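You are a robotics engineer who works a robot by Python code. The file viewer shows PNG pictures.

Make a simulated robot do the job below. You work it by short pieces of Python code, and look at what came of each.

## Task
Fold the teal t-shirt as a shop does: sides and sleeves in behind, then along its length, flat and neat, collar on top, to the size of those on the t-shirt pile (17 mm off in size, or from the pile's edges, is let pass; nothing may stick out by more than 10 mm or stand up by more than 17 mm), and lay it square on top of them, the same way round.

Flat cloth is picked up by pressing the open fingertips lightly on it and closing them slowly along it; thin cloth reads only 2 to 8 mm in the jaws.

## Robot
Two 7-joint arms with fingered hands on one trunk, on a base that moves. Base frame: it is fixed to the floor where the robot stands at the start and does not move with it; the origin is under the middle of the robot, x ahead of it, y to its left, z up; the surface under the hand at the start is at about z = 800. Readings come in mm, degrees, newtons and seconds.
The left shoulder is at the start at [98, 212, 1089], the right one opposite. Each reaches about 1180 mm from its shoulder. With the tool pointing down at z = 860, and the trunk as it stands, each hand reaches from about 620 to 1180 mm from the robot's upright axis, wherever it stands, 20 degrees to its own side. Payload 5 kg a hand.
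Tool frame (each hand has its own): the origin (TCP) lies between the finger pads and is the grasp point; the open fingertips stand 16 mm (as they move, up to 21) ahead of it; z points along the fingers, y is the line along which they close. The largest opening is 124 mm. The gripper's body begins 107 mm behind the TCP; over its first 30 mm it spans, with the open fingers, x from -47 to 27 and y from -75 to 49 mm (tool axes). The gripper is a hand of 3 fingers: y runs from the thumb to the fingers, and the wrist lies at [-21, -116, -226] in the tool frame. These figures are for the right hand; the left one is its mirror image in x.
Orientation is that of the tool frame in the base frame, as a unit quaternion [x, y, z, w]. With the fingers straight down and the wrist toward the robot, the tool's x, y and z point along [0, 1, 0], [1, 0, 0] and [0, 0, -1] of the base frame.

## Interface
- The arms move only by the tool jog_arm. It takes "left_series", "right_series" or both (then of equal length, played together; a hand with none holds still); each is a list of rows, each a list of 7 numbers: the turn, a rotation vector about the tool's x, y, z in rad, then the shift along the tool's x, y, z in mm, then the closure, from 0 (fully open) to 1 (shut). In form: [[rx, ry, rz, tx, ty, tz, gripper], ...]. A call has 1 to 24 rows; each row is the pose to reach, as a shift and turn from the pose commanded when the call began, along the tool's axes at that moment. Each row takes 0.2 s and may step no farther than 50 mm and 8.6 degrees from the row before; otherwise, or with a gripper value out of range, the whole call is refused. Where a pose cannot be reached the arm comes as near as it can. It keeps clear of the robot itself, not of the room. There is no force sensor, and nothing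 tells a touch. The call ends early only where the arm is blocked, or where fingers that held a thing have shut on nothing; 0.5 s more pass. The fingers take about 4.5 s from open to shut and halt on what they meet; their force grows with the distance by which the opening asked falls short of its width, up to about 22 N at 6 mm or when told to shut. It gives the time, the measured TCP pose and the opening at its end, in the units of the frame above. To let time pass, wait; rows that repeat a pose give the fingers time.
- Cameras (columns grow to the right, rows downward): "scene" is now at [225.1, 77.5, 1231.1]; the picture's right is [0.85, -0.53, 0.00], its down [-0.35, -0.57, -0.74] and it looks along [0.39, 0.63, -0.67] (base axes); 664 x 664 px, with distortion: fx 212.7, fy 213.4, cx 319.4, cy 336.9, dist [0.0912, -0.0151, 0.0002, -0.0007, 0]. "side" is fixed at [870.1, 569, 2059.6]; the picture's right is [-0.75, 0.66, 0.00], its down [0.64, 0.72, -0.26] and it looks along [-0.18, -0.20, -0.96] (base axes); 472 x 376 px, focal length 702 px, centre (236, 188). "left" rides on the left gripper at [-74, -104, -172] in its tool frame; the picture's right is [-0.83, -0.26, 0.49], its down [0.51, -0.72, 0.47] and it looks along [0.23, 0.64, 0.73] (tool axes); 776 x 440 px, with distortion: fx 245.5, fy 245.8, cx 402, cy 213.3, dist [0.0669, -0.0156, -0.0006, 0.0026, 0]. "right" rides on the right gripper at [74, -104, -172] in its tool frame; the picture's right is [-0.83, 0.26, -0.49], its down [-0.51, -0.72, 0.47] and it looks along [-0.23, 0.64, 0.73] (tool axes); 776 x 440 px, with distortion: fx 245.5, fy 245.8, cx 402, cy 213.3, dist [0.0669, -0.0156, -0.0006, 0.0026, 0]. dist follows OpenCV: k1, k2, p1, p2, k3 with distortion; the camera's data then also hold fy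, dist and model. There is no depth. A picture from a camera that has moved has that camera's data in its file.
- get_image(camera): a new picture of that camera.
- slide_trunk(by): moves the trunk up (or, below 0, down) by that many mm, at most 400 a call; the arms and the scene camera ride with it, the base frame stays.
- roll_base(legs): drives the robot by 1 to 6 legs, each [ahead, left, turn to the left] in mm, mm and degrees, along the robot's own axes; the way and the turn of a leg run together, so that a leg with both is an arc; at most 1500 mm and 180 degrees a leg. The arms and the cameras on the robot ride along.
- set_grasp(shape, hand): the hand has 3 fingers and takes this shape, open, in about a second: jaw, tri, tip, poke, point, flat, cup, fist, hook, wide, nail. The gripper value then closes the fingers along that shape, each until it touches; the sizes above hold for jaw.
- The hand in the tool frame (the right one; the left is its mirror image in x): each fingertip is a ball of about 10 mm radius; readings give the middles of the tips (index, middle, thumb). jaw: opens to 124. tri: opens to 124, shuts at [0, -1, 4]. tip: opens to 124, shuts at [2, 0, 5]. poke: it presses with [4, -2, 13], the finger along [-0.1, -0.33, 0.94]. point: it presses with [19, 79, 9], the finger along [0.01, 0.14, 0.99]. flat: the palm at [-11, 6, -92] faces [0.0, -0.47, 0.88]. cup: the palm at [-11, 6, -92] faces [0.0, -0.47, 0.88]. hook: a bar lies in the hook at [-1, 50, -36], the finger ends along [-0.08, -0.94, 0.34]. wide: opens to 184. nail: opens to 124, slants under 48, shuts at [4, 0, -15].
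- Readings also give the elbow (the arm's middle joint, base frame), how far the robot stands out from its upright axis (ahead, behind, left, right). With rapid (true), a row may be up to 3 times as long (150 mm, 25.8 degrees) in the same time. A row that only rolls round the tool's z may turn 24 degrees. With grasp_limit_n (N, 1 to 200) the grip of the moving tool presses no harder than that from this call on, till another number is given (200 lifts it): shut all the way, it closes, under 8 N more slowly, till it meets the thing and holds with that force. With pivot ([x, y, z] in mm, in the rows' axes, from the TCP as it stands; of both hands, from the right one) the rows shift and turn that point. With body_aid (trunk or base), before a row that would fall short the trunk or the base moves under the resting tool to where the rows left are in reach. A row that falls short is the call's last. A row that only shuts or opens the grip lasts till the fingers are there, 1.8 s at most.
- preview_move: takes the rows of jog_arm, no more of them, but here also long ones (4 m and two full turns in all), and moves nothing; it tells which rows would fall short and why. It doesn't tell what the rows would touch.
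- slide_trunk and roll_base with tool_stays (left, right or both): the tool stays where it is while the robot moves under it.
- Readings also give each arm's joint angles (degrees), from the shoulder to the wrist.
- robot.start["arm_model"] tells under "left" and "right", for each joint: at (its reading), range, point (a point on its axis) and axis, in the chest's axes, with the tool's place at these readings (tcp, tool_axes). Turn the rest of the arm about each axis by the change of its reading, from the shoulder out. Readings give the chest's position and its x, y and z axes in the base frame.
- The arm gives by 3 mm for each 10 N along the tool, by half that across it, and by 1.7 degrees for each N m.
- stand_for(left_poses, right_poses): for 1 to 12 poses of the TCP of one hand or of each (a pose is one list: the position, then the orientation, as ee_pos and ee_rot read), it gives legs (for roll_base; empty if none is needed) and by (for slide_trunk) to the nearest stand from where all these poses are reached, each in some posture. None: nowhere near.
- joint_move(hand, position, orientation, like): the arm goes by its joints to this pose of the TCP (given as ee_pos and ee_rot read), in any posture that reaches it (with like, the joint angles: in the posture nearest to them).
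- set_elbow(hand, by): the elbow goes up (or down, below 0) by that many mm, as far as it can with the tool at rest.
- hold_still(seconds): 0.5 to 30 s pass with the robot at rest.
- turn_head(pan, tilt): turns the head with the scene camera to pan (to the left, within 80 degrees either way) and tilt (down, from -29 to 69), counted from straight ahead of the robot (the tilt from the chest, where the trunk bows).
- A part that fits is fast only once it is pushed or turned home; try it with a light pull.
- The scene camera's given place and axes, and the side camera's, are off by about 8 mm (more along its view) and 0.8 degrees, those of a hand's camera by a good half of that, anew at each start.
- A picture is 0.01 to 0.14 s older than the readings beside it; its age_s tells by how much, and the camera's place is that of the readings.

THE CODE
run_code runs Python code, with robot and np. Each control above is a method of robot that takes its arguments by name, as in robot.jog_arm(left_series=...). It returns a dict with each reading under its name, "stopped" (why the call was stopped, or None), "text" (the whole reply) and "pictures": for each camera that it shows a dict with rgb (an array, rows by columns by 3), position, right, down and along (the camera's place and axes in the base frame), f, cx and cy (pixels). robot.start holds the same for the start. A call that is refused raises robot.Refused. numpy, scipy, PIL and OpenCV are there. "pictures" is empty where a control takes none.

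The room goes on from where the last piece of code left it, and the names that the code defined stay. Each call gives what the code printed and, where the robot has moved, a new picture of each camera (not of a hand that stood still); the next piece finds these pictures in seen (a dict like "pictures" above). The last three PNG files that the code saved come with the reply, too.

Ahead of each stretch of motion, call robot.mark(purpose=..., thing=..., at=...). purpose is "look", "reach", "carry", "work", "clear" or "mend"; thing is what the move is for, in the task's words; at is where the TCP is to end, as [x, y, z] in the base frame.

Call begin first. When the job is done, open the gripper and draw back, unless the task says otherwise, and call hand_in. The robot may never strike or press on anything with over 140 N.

Request:
begin()

```text
The code runs in /workdir/runs/start0.
t: 0.0
left_ee_pos: [432.0, 634.2, 1096.3]
left_ee_rot: [0.708, 0.706, -0.003, 0.001]
left_width: 123.6
left_shape: jaw
left_fingertips: [[-8.8, 70.7, 4.7], [16.0, 71.2, 5.7], [-0.4, -72.3, 1.3]]
left_joint angles: [-12.1, 70.7, 93.6, 116.2, 92.5, -98.2, 7.2]
left_elbow: [4.9, 675.1, 1007.9]
right_ee_pos: [680.9, 115.4, 1023.2]
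right_ee_rot: [0.705, 0.71, 0.0, -0.003]
right_width: 123.6
right_shape: jaw
right_fingertips: [[9.2, 70.4, 3.9], [-16.1, 71.6, 5.2], [-0.2, -72.0, 2.1]]
right_joint angles: [138.0, 20.5, -82.6, 111.0, 67.8, -96.1, 87.5]
right_elbow: [547.9, -346.0, 1188.9]
trunk travel left (down, up): [-278.0, 286.0]
robot x, y, heading: [-1.7, 2.0, 0.2]
stands out: [780.0, 300.0, 760.0, 420.0]
chest position: [82.4, -0.0, 1100.7]
chest axes: [[0.8088, -0.0001, -0.588], [0.0001, 1.0, 0.0], [0.588, -0.0001, 0.8088]]
head pan, tilt: [58.2, 42.4]
at 0 s; pictures: scene, right, left, side
```

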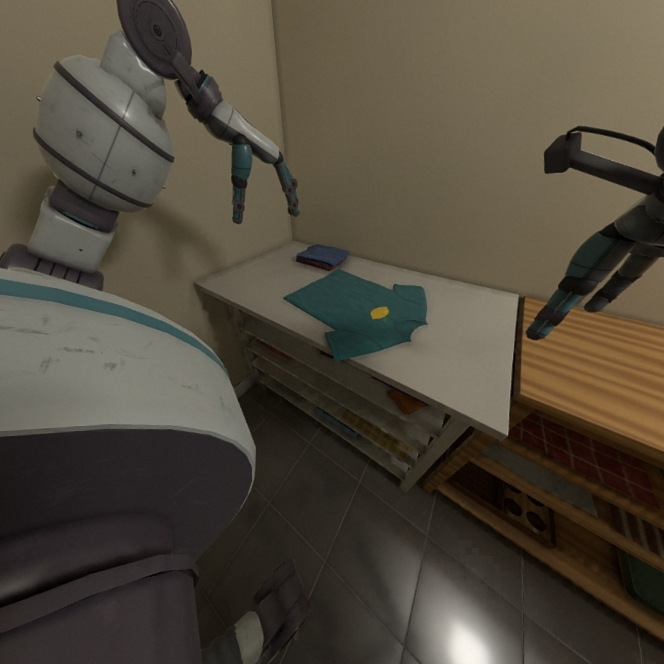

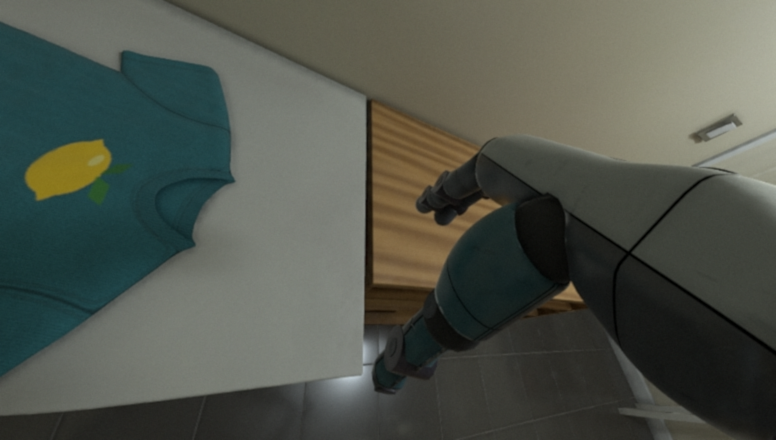

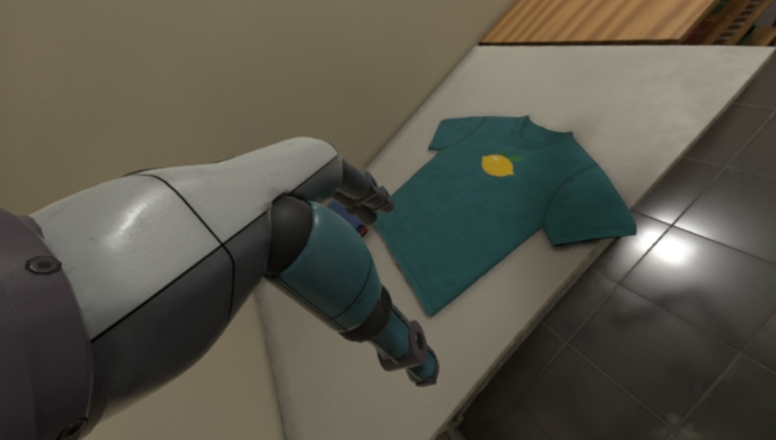

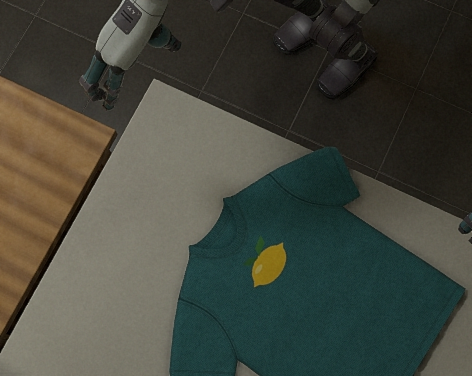

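```python
import numpy as np, cv2, json
from PIL import Image
st=robot.start
print(st.keys())
for k,v in st['pictures'].items():
    print(k,{a:(b if a!='rgb' else b.shape) for a,b in v.items()})
print(st['arm_model'])
print(st['text'])
P0=st['pictures']
im=Image.fromarray(P0['scene']['rgb']).crop((180,210,540,450)).resize((1440,960),Image.LANCZOS); im.save('s0.png')
Image.fromarray(P0['side']['rgb']).resize((1416,1128),Image.LANCZOS).save('side0.png')
```

```text
dict_keys(['stopped', 'text', 't', 'left_ee_pos', 'left_ee_rot', 'left_width', 'left_shape', 'left_fingertips', 'left_joint angles', 'left_elbow', 'right_ee_pos', 'right_ee_rot', 'right_width', 'right_shape', 'right_fingertips', 'right_joint angles', 'right_elbow', 'trunk travel left (down, up)', 'robot x, y, heading', 'stands out', 'chest position', 'chest axes', 'head pan, tilt', 'pictures', 'arm_model'])
scene {'position': array([ 225.1,   77.5, 1231.1]), 'right': array([ 0.8499, -0.5269,  0.    ]), 'down': array([-0.355 , -0.5726, -0.739 ]), 'along': array([ 0.3894,  0.6281, -0.6737]), 'f': 212.7, 'cx': 319.4, 'cy': 336.9, 'fy': 213.4, 'dist': array([ 0.0912, -0.0151,  0.0002, -0.0007,  0.    ]), 'model': 'radial', 'age_s': 0.053, 'rgb': (664, 664, 3)}
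right {'position': array([ 576.2,  188.1, 1196.1]), 'right': array([ 0.2714, -0.8294,  0.4883]), 'down': array([-0.7199, -0.5117, -0.4691]), 'along': array([ 0.6389, -0.2242, -0.7359]), 'f': 245.5, 'cx': 402.0, 'cy': 213.3, 'fy': 245.8, 'dist': array([ 0.0669, -0.0156, -0.0006,  0.0026,  0.    ]), 'model': 'radial', 'age_s': 0.026, 'rgb': (440, 776, 3)}
left {'position': array([ 328.4,  561.3, 1268.6]), 'right': array([-0.2636, -0.8328, -0.4868]), 'down': array([-0.7228,  0.5047, -0.472 ]), 'along': array([ 0.6388,  0.2275, -0.7349]), 'f': 245.5, 'cx': 402.0, 'cy': 213.3, 'fy': 245.8, 'dist': array([ 0.0669, -0.0156, -0.0006,  0.0026,  0.    ]), 'model': 'radial', 'age_s': 0.05, 'rgb': (440, 776, 3)}
side {'position': array([ 870.1,  569. , 2059.6]), 'right': array([-0.749 ,  0.6626,  0.    ]), 'down': array([ 0.639 ,  0.7224, -0.2642]), 'along': array([-0.1751, -0.1979, -0.9645]), 'f': 701.6, 'cx': 236.0, 'cy': 188.0, 'age_s': 0.1, 'rgb': (376, 472, 3)}
{'left': {'at': [-12.12, 70.74, 93.57, 116.22, 92.47, -98.18, 7.23], 'range': [[-66.0, 170.0], [-23.0, 147.0], [-147.0, 147.0], [2.0, 144.0], [-164.0, 164.0], [-115.0, 115.0], [-172.0, 172.0]], 'point': [[20.0, 127.9, 0.0], [20.0, 211.7, 0.0], [10.1, 347.2, -46.3], [-8.2, 675.2, -120.7], [13.4, 693.6, 22.3], [59.5, 657.0, 316.8], [112.0, 656.7, 300.5]], 'axis': [[0.0, -1.0, 0.0], [0.9777, 0.0, -0.2099], [0.0692, -0.9441, 0.3225], [0.9882, 0.0205, -0.1521], [-0.1534, 0.1219, -0.9806], [-0.041, -0.9923, -0.1169], [-0.9555, 0.0047, 0.2951]], 'slides': [False, False, False, False, False, False, False], 'tcp': [285.3, 634.4, 201.8], 'tool_axes': [[0.0039, 1.0, -0.0035], [0.8107, -0.0011, 0.5855], [0.5855, -0.0051, -0.8107]]}, 'right': {'at': [138.01, 20.51, -82.59, 111.02, 67.83, -96.13, 87.47], 'range': [[-66.0, 170.0], [-23.0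, 147.0], [-147.0, 147.0], [2.0, 144.0], [-164.0, 164.0], [-115.0, 115.0], [-172.0, 172.0]], 'point': [[20.0, -128.0, 0.0], [20.0, -211.7, 0.0], [109.9, -262.0, 99.9], [324.7, -346.0, 345.4], [333.7, -205.5, 383.3], [304.5, 92.6, 404.9], [357.0, 93.0, 388.6]], 'axis': [[0.0, -1.0, 0.0], [0.7433, 0.0, -0.669], [0.6266, -0.3503, 0.6962], [-0.7673, -0.1207, 0.6298], [-0.0972, 0.9927, 0.0719], [0.2974, -0.0399, 0.9539], [0.9547, 0.0075, -0.2974]], 'slides': [False, False, False, False, False, False, False], 'tcp': [529.9, 115.6, 289.3], 'tool_axes': [[-0.0084, 1.0, -0.0017], [0.812, 0.0078, 0.5836], [0.5835, 0.0035, -0.8121]]}}
t: 0.0
left_ee_pos: [432.0, 634.2, 1096.3]
left_ee_rot: [0.708, 0.706, -0.003, 0.001]
left_width: 123.6
left_shape: jaw
left_fingertips: [[-8.8, 70.7, 4.7], [16.0, 71.2, 5.7], [-0.4, -72.3, 1.3]]
left_joint angles: [-12.1, 70.7, 93.6, 116.2, 92.5, -98.2, 7.2]
left_elbow: [4.9, 675.1, 1007.9]
right_ee_pos: [680.9, 115.4, 1023.2]
right_ee_rot: [0.705, 0.71, 0.0, -0.003]
right_width: 123.6
right_shape: jaw
right_fingertips: [[9.2, 70.4, 3.9], [-16.1, 71.6, 5.2], [-0.2, -72.0, 2.1]]
right_joint angles: [138.0, 20.5, -82.6, 111.0, 67.8, -96.1, 87.5]
right_elbow: [547.9, -346.0, 1188.9]
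trunk travel left (down, up): [-278.0, 286.0]
robot x, y, heading: [-1.7, 2.0, 0.2]
stands out: [780.0, 300.0, 760.0, 420.0]
chest position: [82.4, -0.0, 1100.7]
chest axes: [[0.8088, -0.0001, -0.588], [0.0001, 1.0, 0.0], [0.588, -0.0001, 0.8088]]
head pan, tilt: [58.2, 42.4]
at 0 s; pictures: s0.png, side0.png
```

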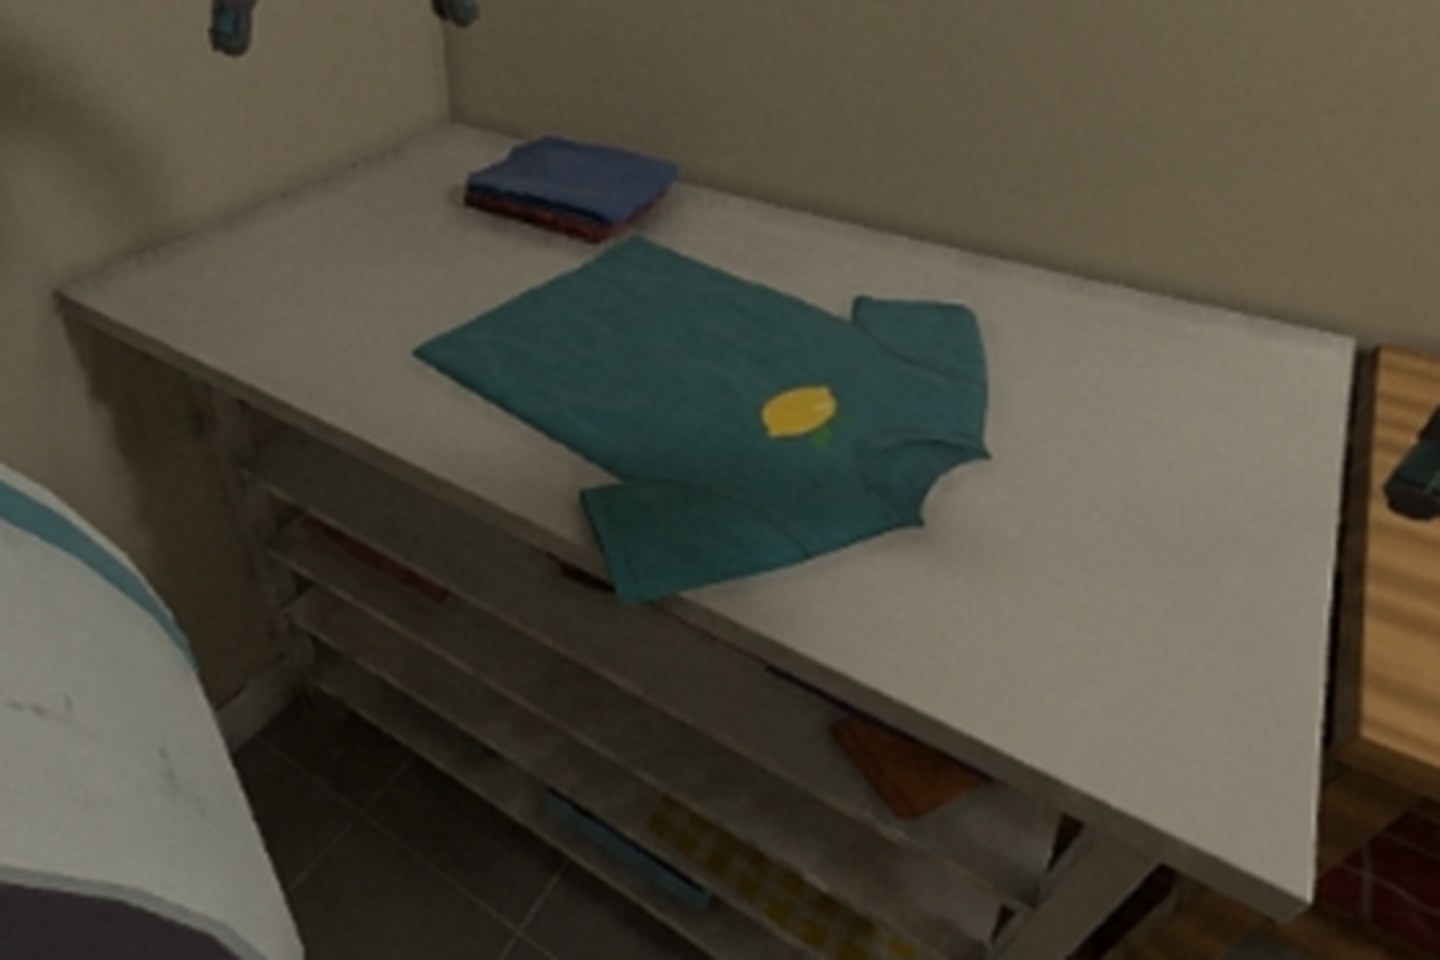

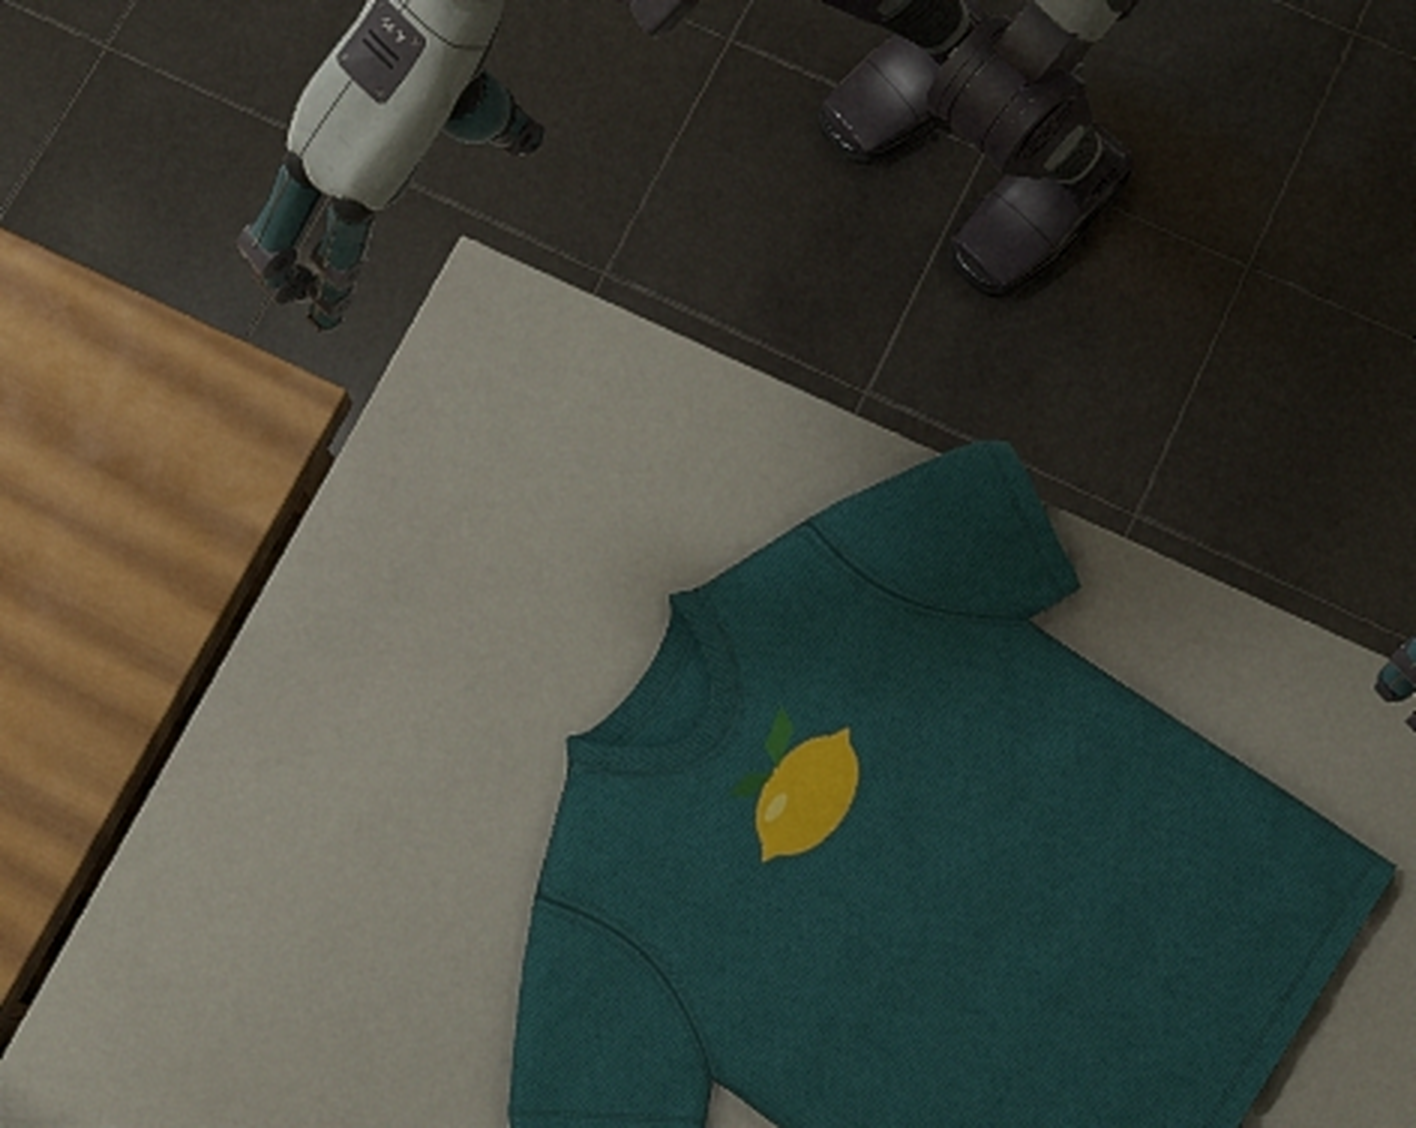

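```python
from scipy.spatial.transform import Rotation as Rot
def cam_R(c): return np.array([c['right'],c['down'],c['along']],float)
def cam_K(c): return np.array([[c['f'],0,c['cx']],[0,c.get('fy',c['f']),c['cy']],[0,0,1.]])
def proj(c,P):
    P=np.asarray(P,float); sh=P.shape[:-1]
    X=(P.reshape(-1,3)-c['position'])@cam_R(c).T
    z=X[:,2]; x=X[:,0]/np.maximum(z,1e-6); y=X[:,1]/np.maximum(z,1e-6)
    d=c.get('dist',np.zeros(5)); 
    if d is None: d=np.zeros(5)
    r2=x*x+y*y
    rad=1+d[0]*r2+d[1]*r2**2+d[4]*r2**3
    xd=x*rad+2*d[2]*x*y+d[3]*(r2+2*x*x); yd=y*rad+d[2]*(r2+2*y*y)+2*d[3]*x*y
    u=c['f']*xd+c['cx']; v=c.get('fy',c['f'])*yd+c['cy']
    bad=(z<=1)|(r2>4.6)
    u[bad]=-1e4; v[bad]=-1e4
    return np.stack([u,v],-1).reshape(sh+(2,))
def ray(c,uv):
    d=c.get('dist',np.zeros(5))
    if d is None: d=np.zeros(5)
    p=cv2.undistortPointsIter(np.array([[uv]],float),cam_K(c),np.array(d,float),None,None,(cv2.TERM_CRITERIA_COUNT|cv2.TERM_CRITERIA_EPS,100,1e-9))[0,0]
    v=cam_R(c).T@np.array([p[0],p[1],1.]); return v/np.linalg.norm(v)
def onz(c,uv,z=800):
    r=ray(c,uv); return c['position']+r*(z-c['position'][2])/r[2]
def tri(obs):
    A=np.zeros((3,3)); b=np.zeros(3)
    for c,uv in obs:
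        r=ray(c,uv); M=np.eye(3)-np.outer(r,r); A+=M; b+=M@c['position']
    p=np.linalg.solve(A,b)
    return p,[round(float(np.linalg.norm(np.cross(p-c['position'],ray(c,uv)))),1) for c,uv in obs]
def topview(c,xr,yr,z=800,s=1.0,grid=100,gain=1.5):
    # picture up = +x, picture left = +y
    xs=np.arange(xr[1],xr[0],-1/s); ys=np.arange(yr[1],yr[0],-1/s)
    X,Y=np.meshgrid(xs,ys,indexing='ij')
    uv=proj(c,np.stack([X,Y,np.full_like(X,z)],-1)).astype(np.float32)
    im=cv2.remap(c['rgb'],uv[...,0],uv[...,1],cv2.INTER_CUBIC)
    im=np.clip(im.astype(float)*gain,0,255).astype(np.uint8)
    if grid:
        ov=im.copy()
        for x in np.arange(np.ceil(xr[0]/grid)*grid,xr[1],grid):
            r=int(round((xr[1]-x)*s)); cv2.line(ov,(0,r),(im.shape[1],r),(255,255,0),1); cv2.putText(im,str(int(x)),(2,r-2),0,0.45,(255,0,0),1); cv2.putText(ov,str(int(x)),(2,r-2),0,0.45,(255,0,0),1)
        for y in np.arange(np.ceil(yr[0]/grid)*grid,yr[1],grid):
            q=int(round((yr[1]-y)*s)); cv2.line(ov,(q,0),(q,im.shape[0]),(255,255,0),1); cv2.putText(im,str(int(y)),(q+2,12),0,0.45,(255,0,0),1); cv2.putText(ov,str(int(y)),(q+2,12),0,0.45,(255,0,0),1)
        im=cv2.addWeighted(im,0.7,ov,0.3,0)
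    return im
for k in ['scene','left','side']:
    Image.fromarray(topview(P0[k],(200,1400),(0,1800),800,0.8)).save(f'top_{k}.png')
```

```text
at 0 s; pictures: top_scene.png, top_left.png, top_side.png
```

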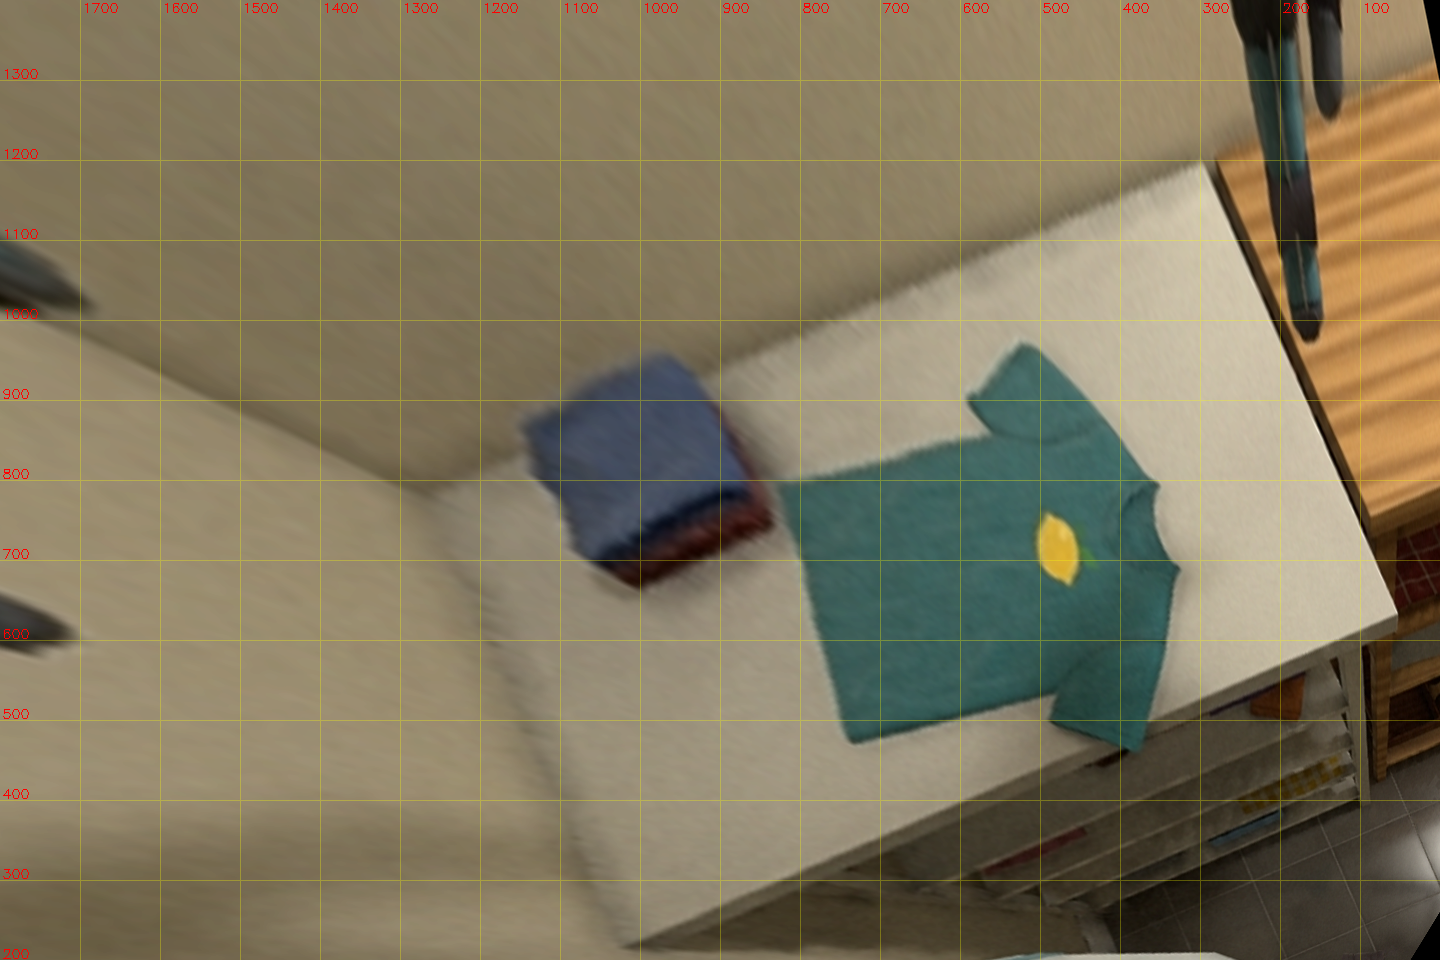

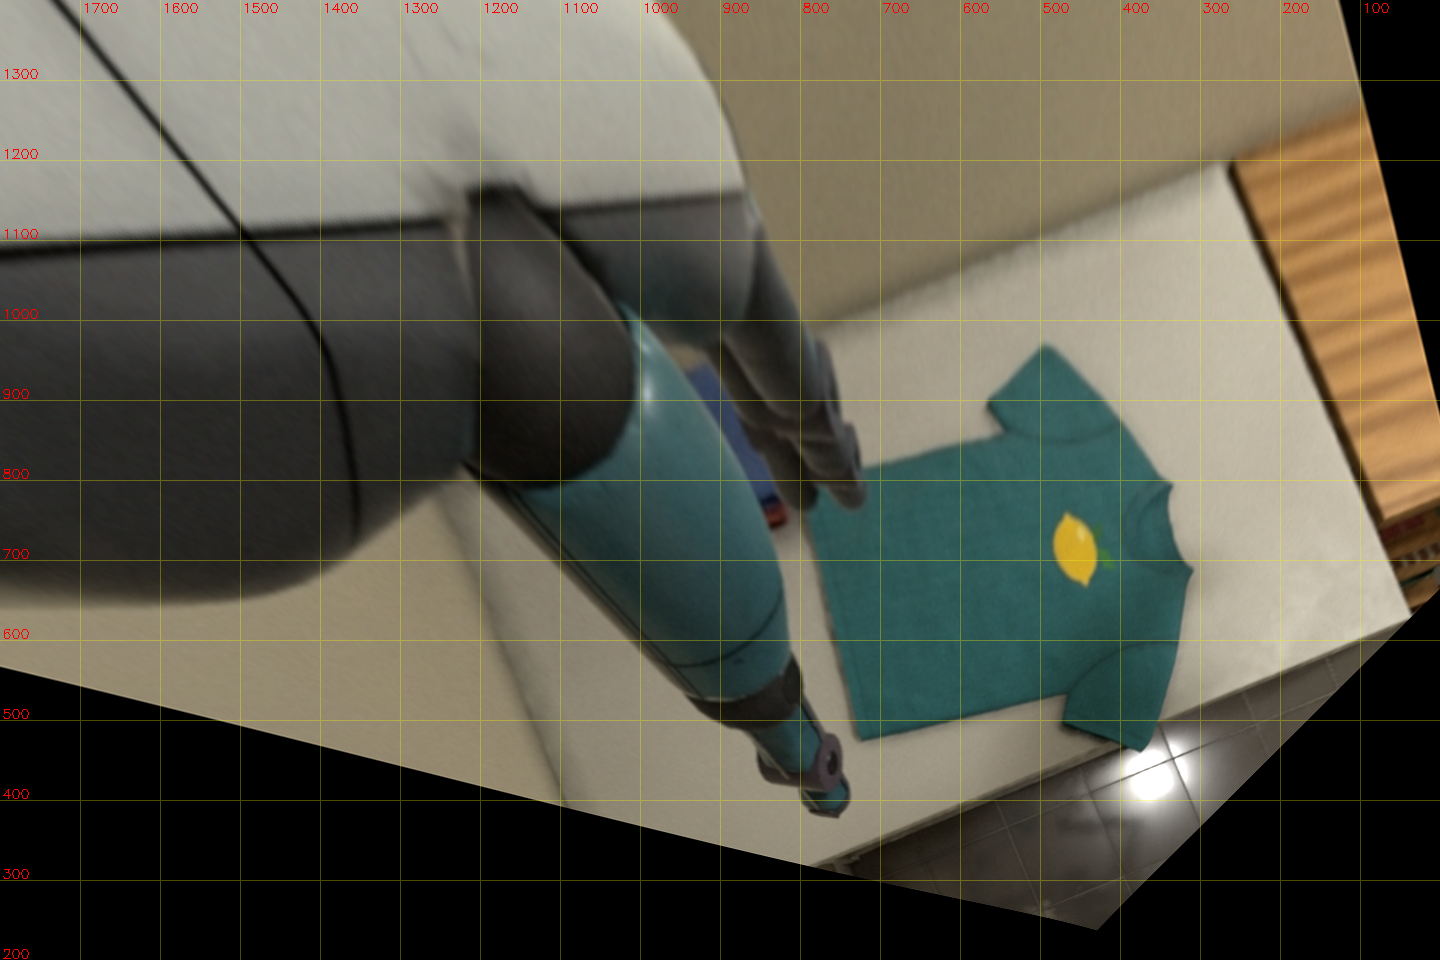

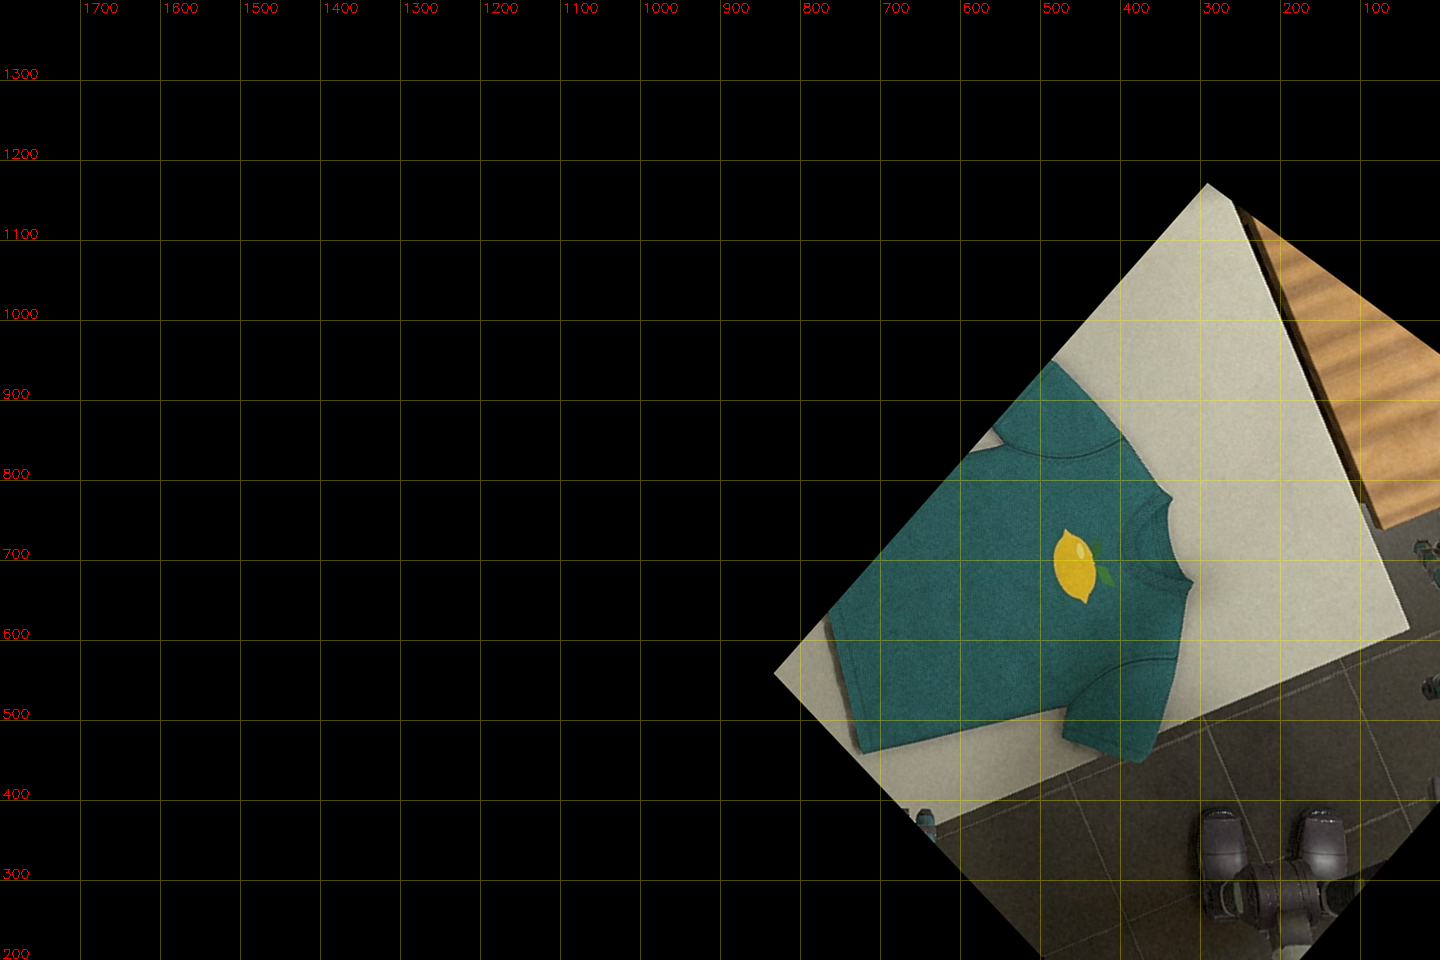

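```python
def avg(cam,n=8):
    ims=[];c=None
    for i in range(n):
        r=robot.get_image(camera=cam); c=r['pictures'][cam]; ims.append(c['rgb'].astype(float))
    c=dict(c); c['rgb']=np.clip(np.mean(ims,0)+0.5,0,255).astype(np.uint8); return c
A0={k:avg(k,6) for k in ['scene','left','right','side']}
def crop(c,box,s,name,gain=1.6):
    im=np.clip(c['rgb'].astype(float)*gain,0,255).astype(np.uint8)
    Image.fromarray(im).crop(box).resize((int((box[2]-box[0])*s),int((box[3]-box[1])*s)),Image.BICUBIC).save(name)
crop(A0['scene'],(280,230,370,290),14,'pile.png',2.2)
crop(A0['right'],(0,0,400,440),3,'r0.png',1.8)
r=robot.preview_move(left_series=[[0,0,0,-200,100,0,0]])
print(r)
print(robot.get_image(camera='side')['text'])
```

```text
{'stopped': None, 'text': 'every row is in reach\nleft fingertips at the last pose, as now bent (base frame): [[603.0, 425.0, 1093.0], [603.0, 450.0, 1092.0], [460.0, 434.0, 1095.0]]', 'every row is in reach': '', 'left fingertips at the last pose, as now bent (base frame)': [[603.0, 425.0, 1093.0], [603.0, 450.0, 1092.0], [460.0, 434.0, 1095.0]], 'pictures': {}}
taken
at 0 s; pictures: scene, side, pile.png, r0.png
```

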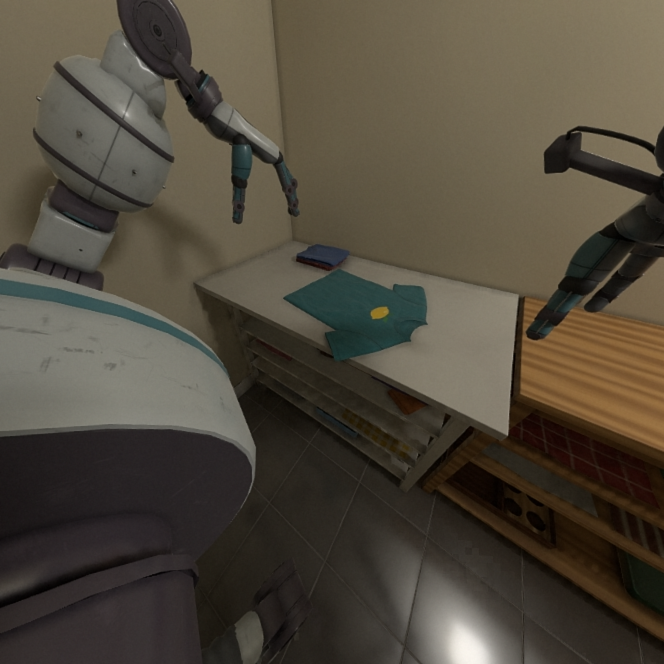

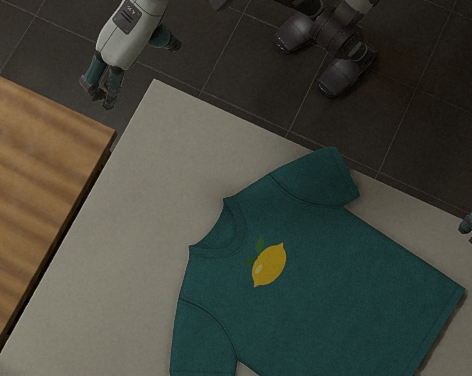

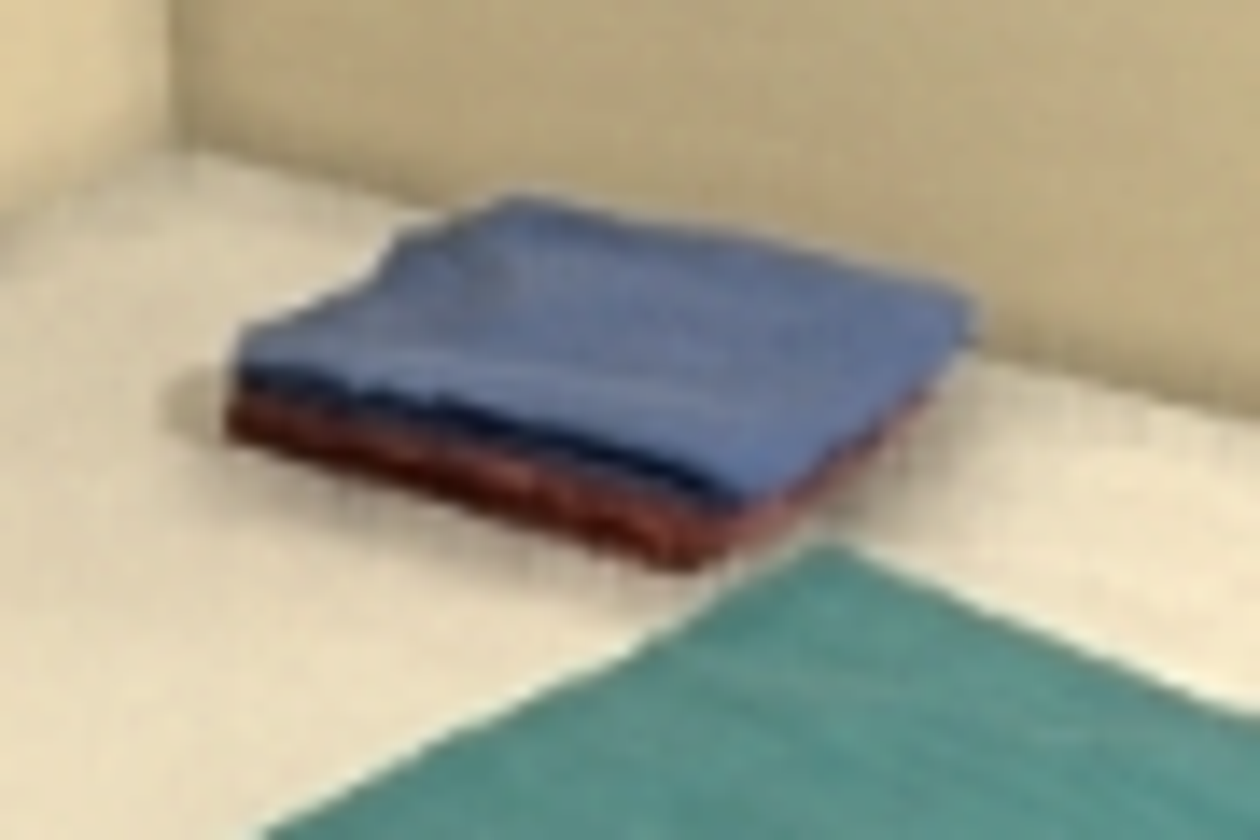

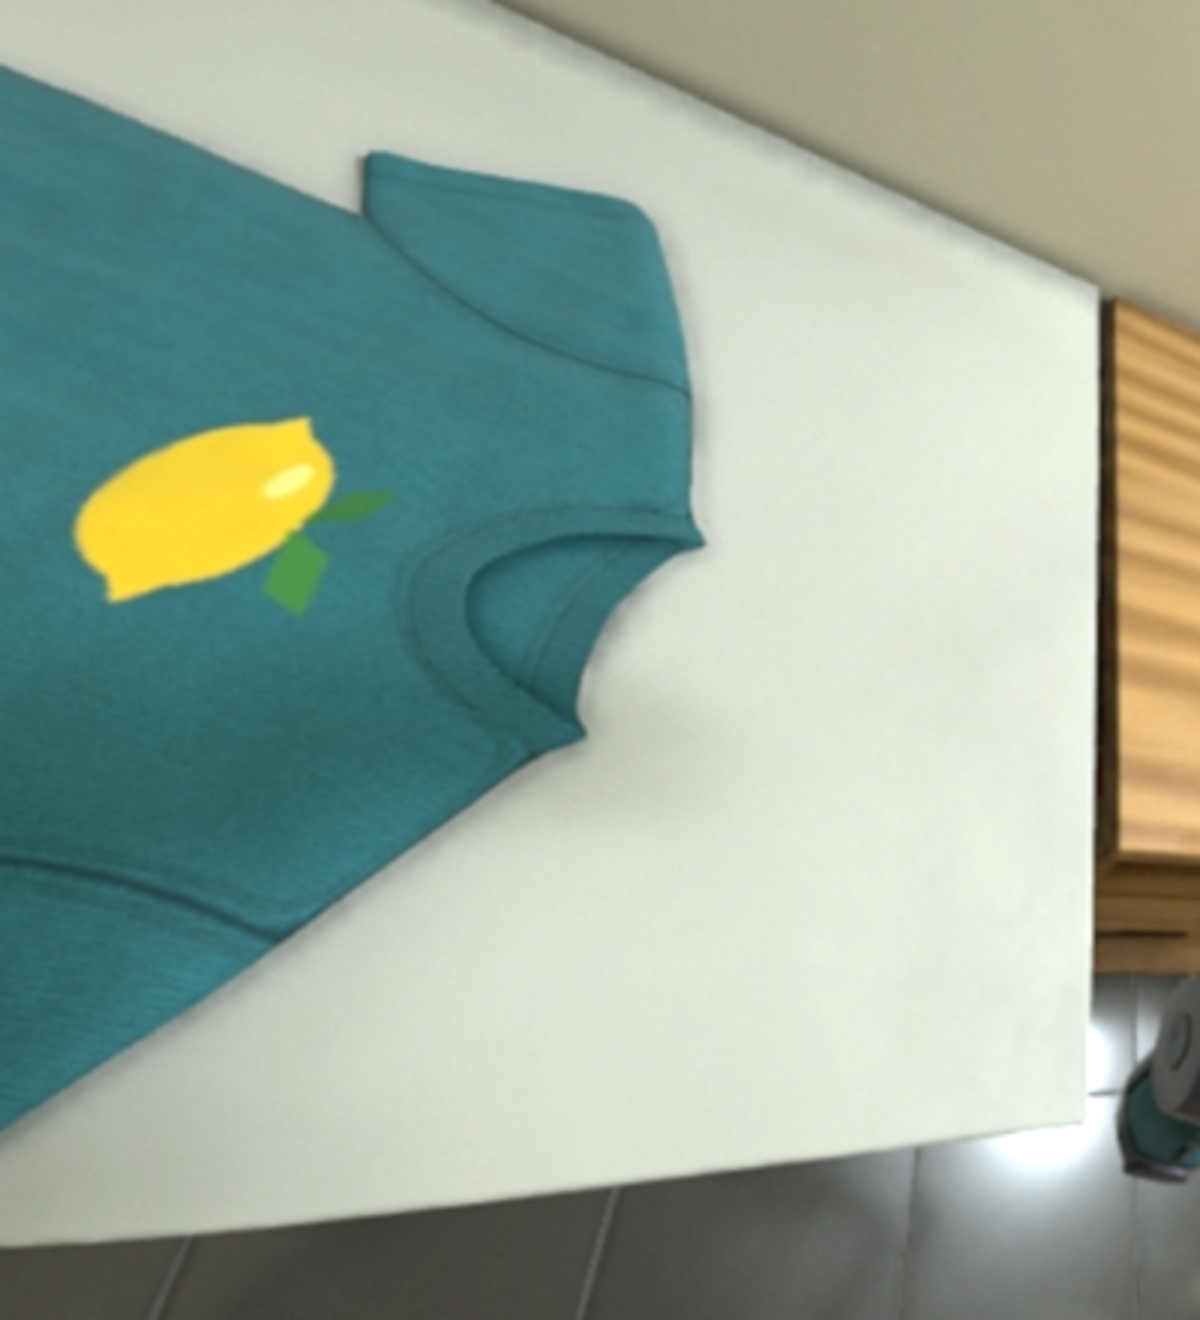

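```python
def patches(items,name,h=12,s=8,cols=7,gain=1.7):
    tiles=[]
    for lab,c,uv in items:
        u0,v0=int(round(uv[0])),int(round(uv[1]))
        im=np.clip(c['rgb'].astype(float)*gain,0,255).astype(np.uint8)
        M=np.array([[1/s,0,uv[0]-h],[0,1/s,uv[1]-h]])
        t=cv2.warpAffine(im,M,(2*h*s,2*h*s),flags=cv2.INTER_CUBIC|cv2.WARP_INVERSE_MAP)
        cv2.drawMarker(t,(h*s,h*s),(255,0,0),cv2.MARKER_CROSS,12,1)
        cv2.putText(t,f'{lab}',(2,12),0,0.45,(255,255,0),1)
        cv2.putText(t,f'{uv[0]:.1f},{uv[1]:.1f}',(2,2*h*s-4),0,0.45,(255,255,0),1)
        t=cv2.copyMakeBorder(t,0,200-2*h*s if 2*h*s<200 else 2,0,200-2*h*s if 2*h*s<200 else 2,cv2.BORDER_CONSTANT,value=0)
        tiles.append(t)
    while len(tiles)%cols: tiles.append(np.zeros_like(tiles[0]))
    Image.fromarray(np.vstack([np.hstack(tiles[i:i+cols]) for i in range(0,len(tiles),cols)])).save(name)
f3=lambda x,y:((x+0.5)/3-0.5,(y+0.5)/3-0.5)
f4=lambda x,y:((x+0.5)/4-0.5+180,(y+0.5)/4-0.5+210)
OBS={
'side':dict(tFR=f3(463,236),colN=f3(670,594),colF=f3(567,737),lemN=f3(849,727),lemF=f3(763,862),apN=f3(1031,620),apF=f3(713,1081),hemN=f3(1396,866),slNl=f3(1080,586),wood=f3(346,390)),
'right':dict(tFR=f3(1083,1122),tBR=f3(1098,288),colN=f3(588,737),colF=f3(706,546),lemN=f3(109,603),lemF=f3(309,417),apF=f3(362,216),slFl=f3(368,151),wood=f3(1116,850)),
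'scene':dict(tFR=f4(1311,902),tBR=f4(1355,340),colN=f4(924,525),colF=f4(991,457),lemN=f4(769,437),lemF=f4(829,387),apN=f4(622,483),apF=f4(852,319),hemN=f4(412,353),hemF=f4(638,235),slNl=f4(581,491),slFl=f4(857,296)),
'left':dict(tFR=(775,47),tBR=(477,45),colN=(572,131),colF=(528,115),lemN=(514,174),lemF=(481,156),apN=(542,227),apF=(438,151),hemN=(430,317),slNl=(552,246),slFl=(428,149)),
}
items=[(k+':'+n,A0[k],uv) for k in OBS for n,uv in OBS[k].items()]
patches(items,'p.png')
```

```text
at 0 s; pictures: p.png
```

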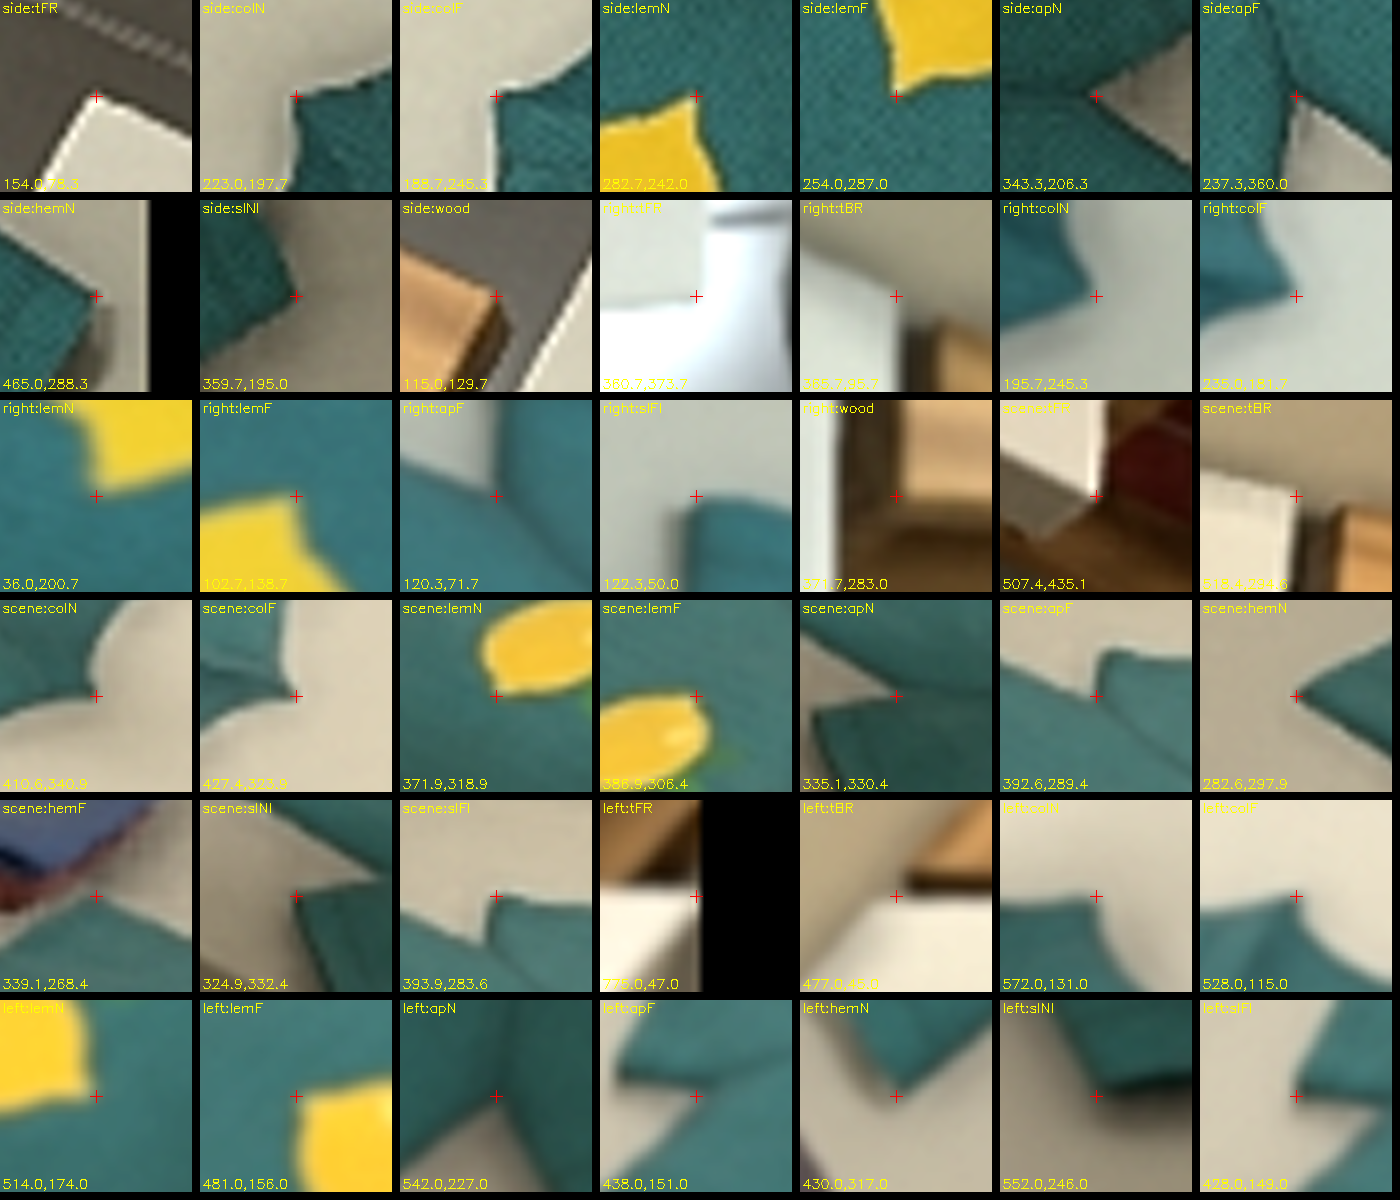

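```python
from scipy.optimize import least_squares
OBS['left'].update(tFR=(776,46),tBR=(476.5,45.3),lemN=(513,174),lemF=(481.7,156.2),apN=(542,227.5),apF=(437.5,150.3),slNl=(552.5,246))
OBS['right'].update(tFR=(361.3,374.2),wood=(372.3,283.3),slFl=(121.5,50.3),lemN=(36,200.3),lemF=(102.5,139))
CORR={k:np.zeros(6) for k in ['scene','side','left','right']}
def fix(k,c,p=None):
    p=CORR[k] if p is None else p
    R=cam_R(c); R2=Rot.from_rotvec(p[:3]).as_matrix()@R
    d=dict(c); d['position']=c['position']+R.T@p[3:]; d['right'],d['down'],d['along']=R2; return d
BO=[(k,A0[k],n,uv) for k in OBS for n,uv in OBS[k].items()]
def bundle(BO,known={},ztab=None,flat=[]):
    names=sorted({b[2] for b in BO}); ks=['scene','side','left','right']
    X0=[]
    for n in names:
        o=[(fix(k,c),uv) for k,c,m,uv in BO if m==n]
        X0.append(known[n][0] if n in known else (tri(o)[0] if len(o)>1 else onz(*o[0],805)))
    x0=np.concatenate([CORR[k] for k in ks]+X0)
    def res(x):
        r=[]
        for i,k in enumerate(ks):
            f=1 if i<2 else 0.55
            p=x[6*i:6*i+6]; r+=list(p[:3]/np.radians(0.5*f))+list(p[3:]/(np.array([5,5,9])*f))
        X=x[24:].reshape(-1,3)
        for k,c,n,uv in BO:
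            i=ks.index(k); r+=list((proj(fix(k,c,x[6*i:6*i+6]),X[names.index(n)])-uv)/0.6)
        for j,n in enumerate(names):
            if n in known: r+=list((X[j]-known[n][0])/known[n][1])
            elif sum(b[2]==n for b in BO)==1: r.append((X[j,2]-805)/5)
        for grp,sg in flat:
            zs=np.array([X[names.index(n),2] for n in grp]); r+=list((zs-zs.mean())/sg)
        if ztab is not None: r.append((X[names.index('tFR'),2]-ztab[0])/ztab[1])
        return np.array(r)
    s=least_squares(res,x0,loss='soft_l1',f_scale=2,x_scale='jac')
    for i,k in enumerate(ks): CORR[k]=s.x[6*i:6*i+6]; print(k,np.degrees(CORR[k][:3]).round(2),CORR[k][3:].round(1))
    X=dict(zip(names,s.x[24:].reshape(-1,3)))
    print('rms',np.sqrt(np.mean(s.fun[24:24+2*len(BO)]**2))*0.6)
    return X
FLAT=[(['tFR','tBR'],0.5),(['colN','colF','lemN','lemF','apN','apF','hemN','hemF','slFl'],1.5)]
X=bundle(BO,flat=FLAT)
for n in X: print(n,X[n].round(1))
```

```text
scene [ 0.17 -0.43 -0.45] [ -1.9  -0.5 -10.1]
side [ 0.22  0.23 -0.1 ] [-1.5  1.3 -0.7]
left [-0.09  0.14  0.09] [ 1.1  0.5 -2.2]
right [ 0.29 -0.    0.24] [-1.2 -0.6  6.9]
rms 0.3354483811441579
apF [855.2 545.3 808.5]
apN [528.5 468.5 809.4]
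colF [787.6 336.2 808.3]
colN [683.  310.4 808.8]
hemF [790.3 804.8 809.6]
hemN [470.8 721.  809.7]
lemF [749.8 470.9 811.5]
lemN [657.2 445.8 813.3]
slFl [885.9 569.9 811.2]
slNl [491.9 474.2 811.1]
tBR [1180.7  275.9  809.3]
tFR [625.   43.4 809.3]
wood [747.1  73.4 802.5]
at 0 s; pictures: none, as the robot has not moved
```

```python
TH=np.radians(22.7); RT=Rot.from_euler('z',TH).as_matrix()
def T2B(p): return np.asarray(p,float)@RT.T
def B2T(p): return np.asarray(p,float)@RT
for n in X: print(n,B2T(X[n]).round(1))
cs=fix('scene',A0['scene'])
for n,uv in dict(tFL=f4(55,291),tBL=f4(455,124),slNu=f4(622,603),slFu=f4(972,308),shN=f4(813,558),shF=f4(985,381)).items(): print(n,B2T(onz(cs,uv,807)).round(0))
g=lambda x,y:((x+.5)/14-.5+280,(y+.5)/14-.5+230)
for n,uv,z in [('pNR',g(700,575),807),('pNL',g(225,435),807),('topNR',g(750,500),850),('topNL',g(240,340),850),('topFL',g(520,198),850),('topFR',g(975,297),850)]: print(n,B2T(onz(cs,uv,z)).round(0))
def topT(c,ur,vr,z=807,s=1.0,grid=50,gain=1.5):
    d=dict(c); d['position']=B2T(c['position'])
    for a in ['right','down','along']: d[a]=B2T(c[a])
    return topview(d,ur,vr,z,s,grid,gain)
Image.fromarray(topT(cs,(500,1300),(-250,950),807,1.2,100)).save('t.png')
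AM=st['arm_model']
def fk(hand,q,chest):
    m=AM[hand]; R=np.eye(3); t=np.zeros(3); pts=[]
    for i in range(7):
        p=np.array(m['point'][i]); a=np.array(m['axis'][i]); a=a/np.linalg.norm(a)
        pts.append(R@p+t)
        Ri=Rot.from_rotvec(a*np.radians(q[i]-m['at'][i])).as_matrix()
        t=R@(p-Ri@p)+t; R=R@Ri
    cp,cR=chest
    return cp+cR@(R@np.array(m['tcp'])+t), cR@R@np.array(m['tool_axes']).T, cp+np.array(pts)@cR.T
def chest_of(r): return np.array(r['chest position']),np.array(r['chest axes']).T
for h in ['left','right']:
    p,R,pts=fk(h,st[h+'_joint angles'],chest_of(st)); print(h,p.round(1),R.round(2),pts.round(0))
```

```text
apF [999.4 173.  808.5]
apN [668.4 228.3 809.4]
colF [856.3   6.2 808.3]
colN [749.8  22.8 808.8]
hemF [1039.7  437.5  809.6]
hemN [712.6 483.4 809.7]
lemF [873.4 145.  811.5]
lemN [778.3 157.7 813.3]
slFl [1037.2  183.9  811.2]
slNl [636.7 247.6 811.1]
tBR [1195.8 -201.1  809.3]
tFR [ 593.4 -201.1  809.3]
wood [ 717.5 -220.6  802.5]
tFL [592. 845. 807.]
tBL [1195.  835.  807.]
slNu [564. 164. 807.]
slFu [1085.   85.  807.]
shN [676.  76. 807.]
shF [964.  40. 807.]
pNR [1001.  464.  807.]
pNL [996. 655. 807.]
topNR [974. 430. 850.]
topNL [979. 631. 850.]
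topFL [1134.  629.  850.]
topFR [1147.  450.  850.]
left [ 431.5  634.6 1096.3] [[ 0.    1.   -0.  ]
 [ 1.   -0.   -0.01]
 [-0.01 -0.   -1.  ]] [[  99.  128. 1089.]
 [  99.  212. 1089.]
 [  63.  347. 1057.]
 [   5.  675. 1008.]
 [ 106.  694. 1111.]
 [ 316.  657. 1322.]
 [ 349.  657. 1278.]]
right [ 681.3  115.7 1023. ] [[-0.01  1.   -0.01]
 [ 1.    0.01  0.  ]
 [ 0.   -0.01 -1.  ]] [[  99. -128. 1089.]
 [  99. -212. 1089.]
 [ 230. -262. 1117.]
 [ 548. -346. 1189.]
 [ 578. -205. 1214.]
 [ 567.   93. 1249.]
 [ 600.   93. 1205.]]
at 0 s; pictures: t.png
```

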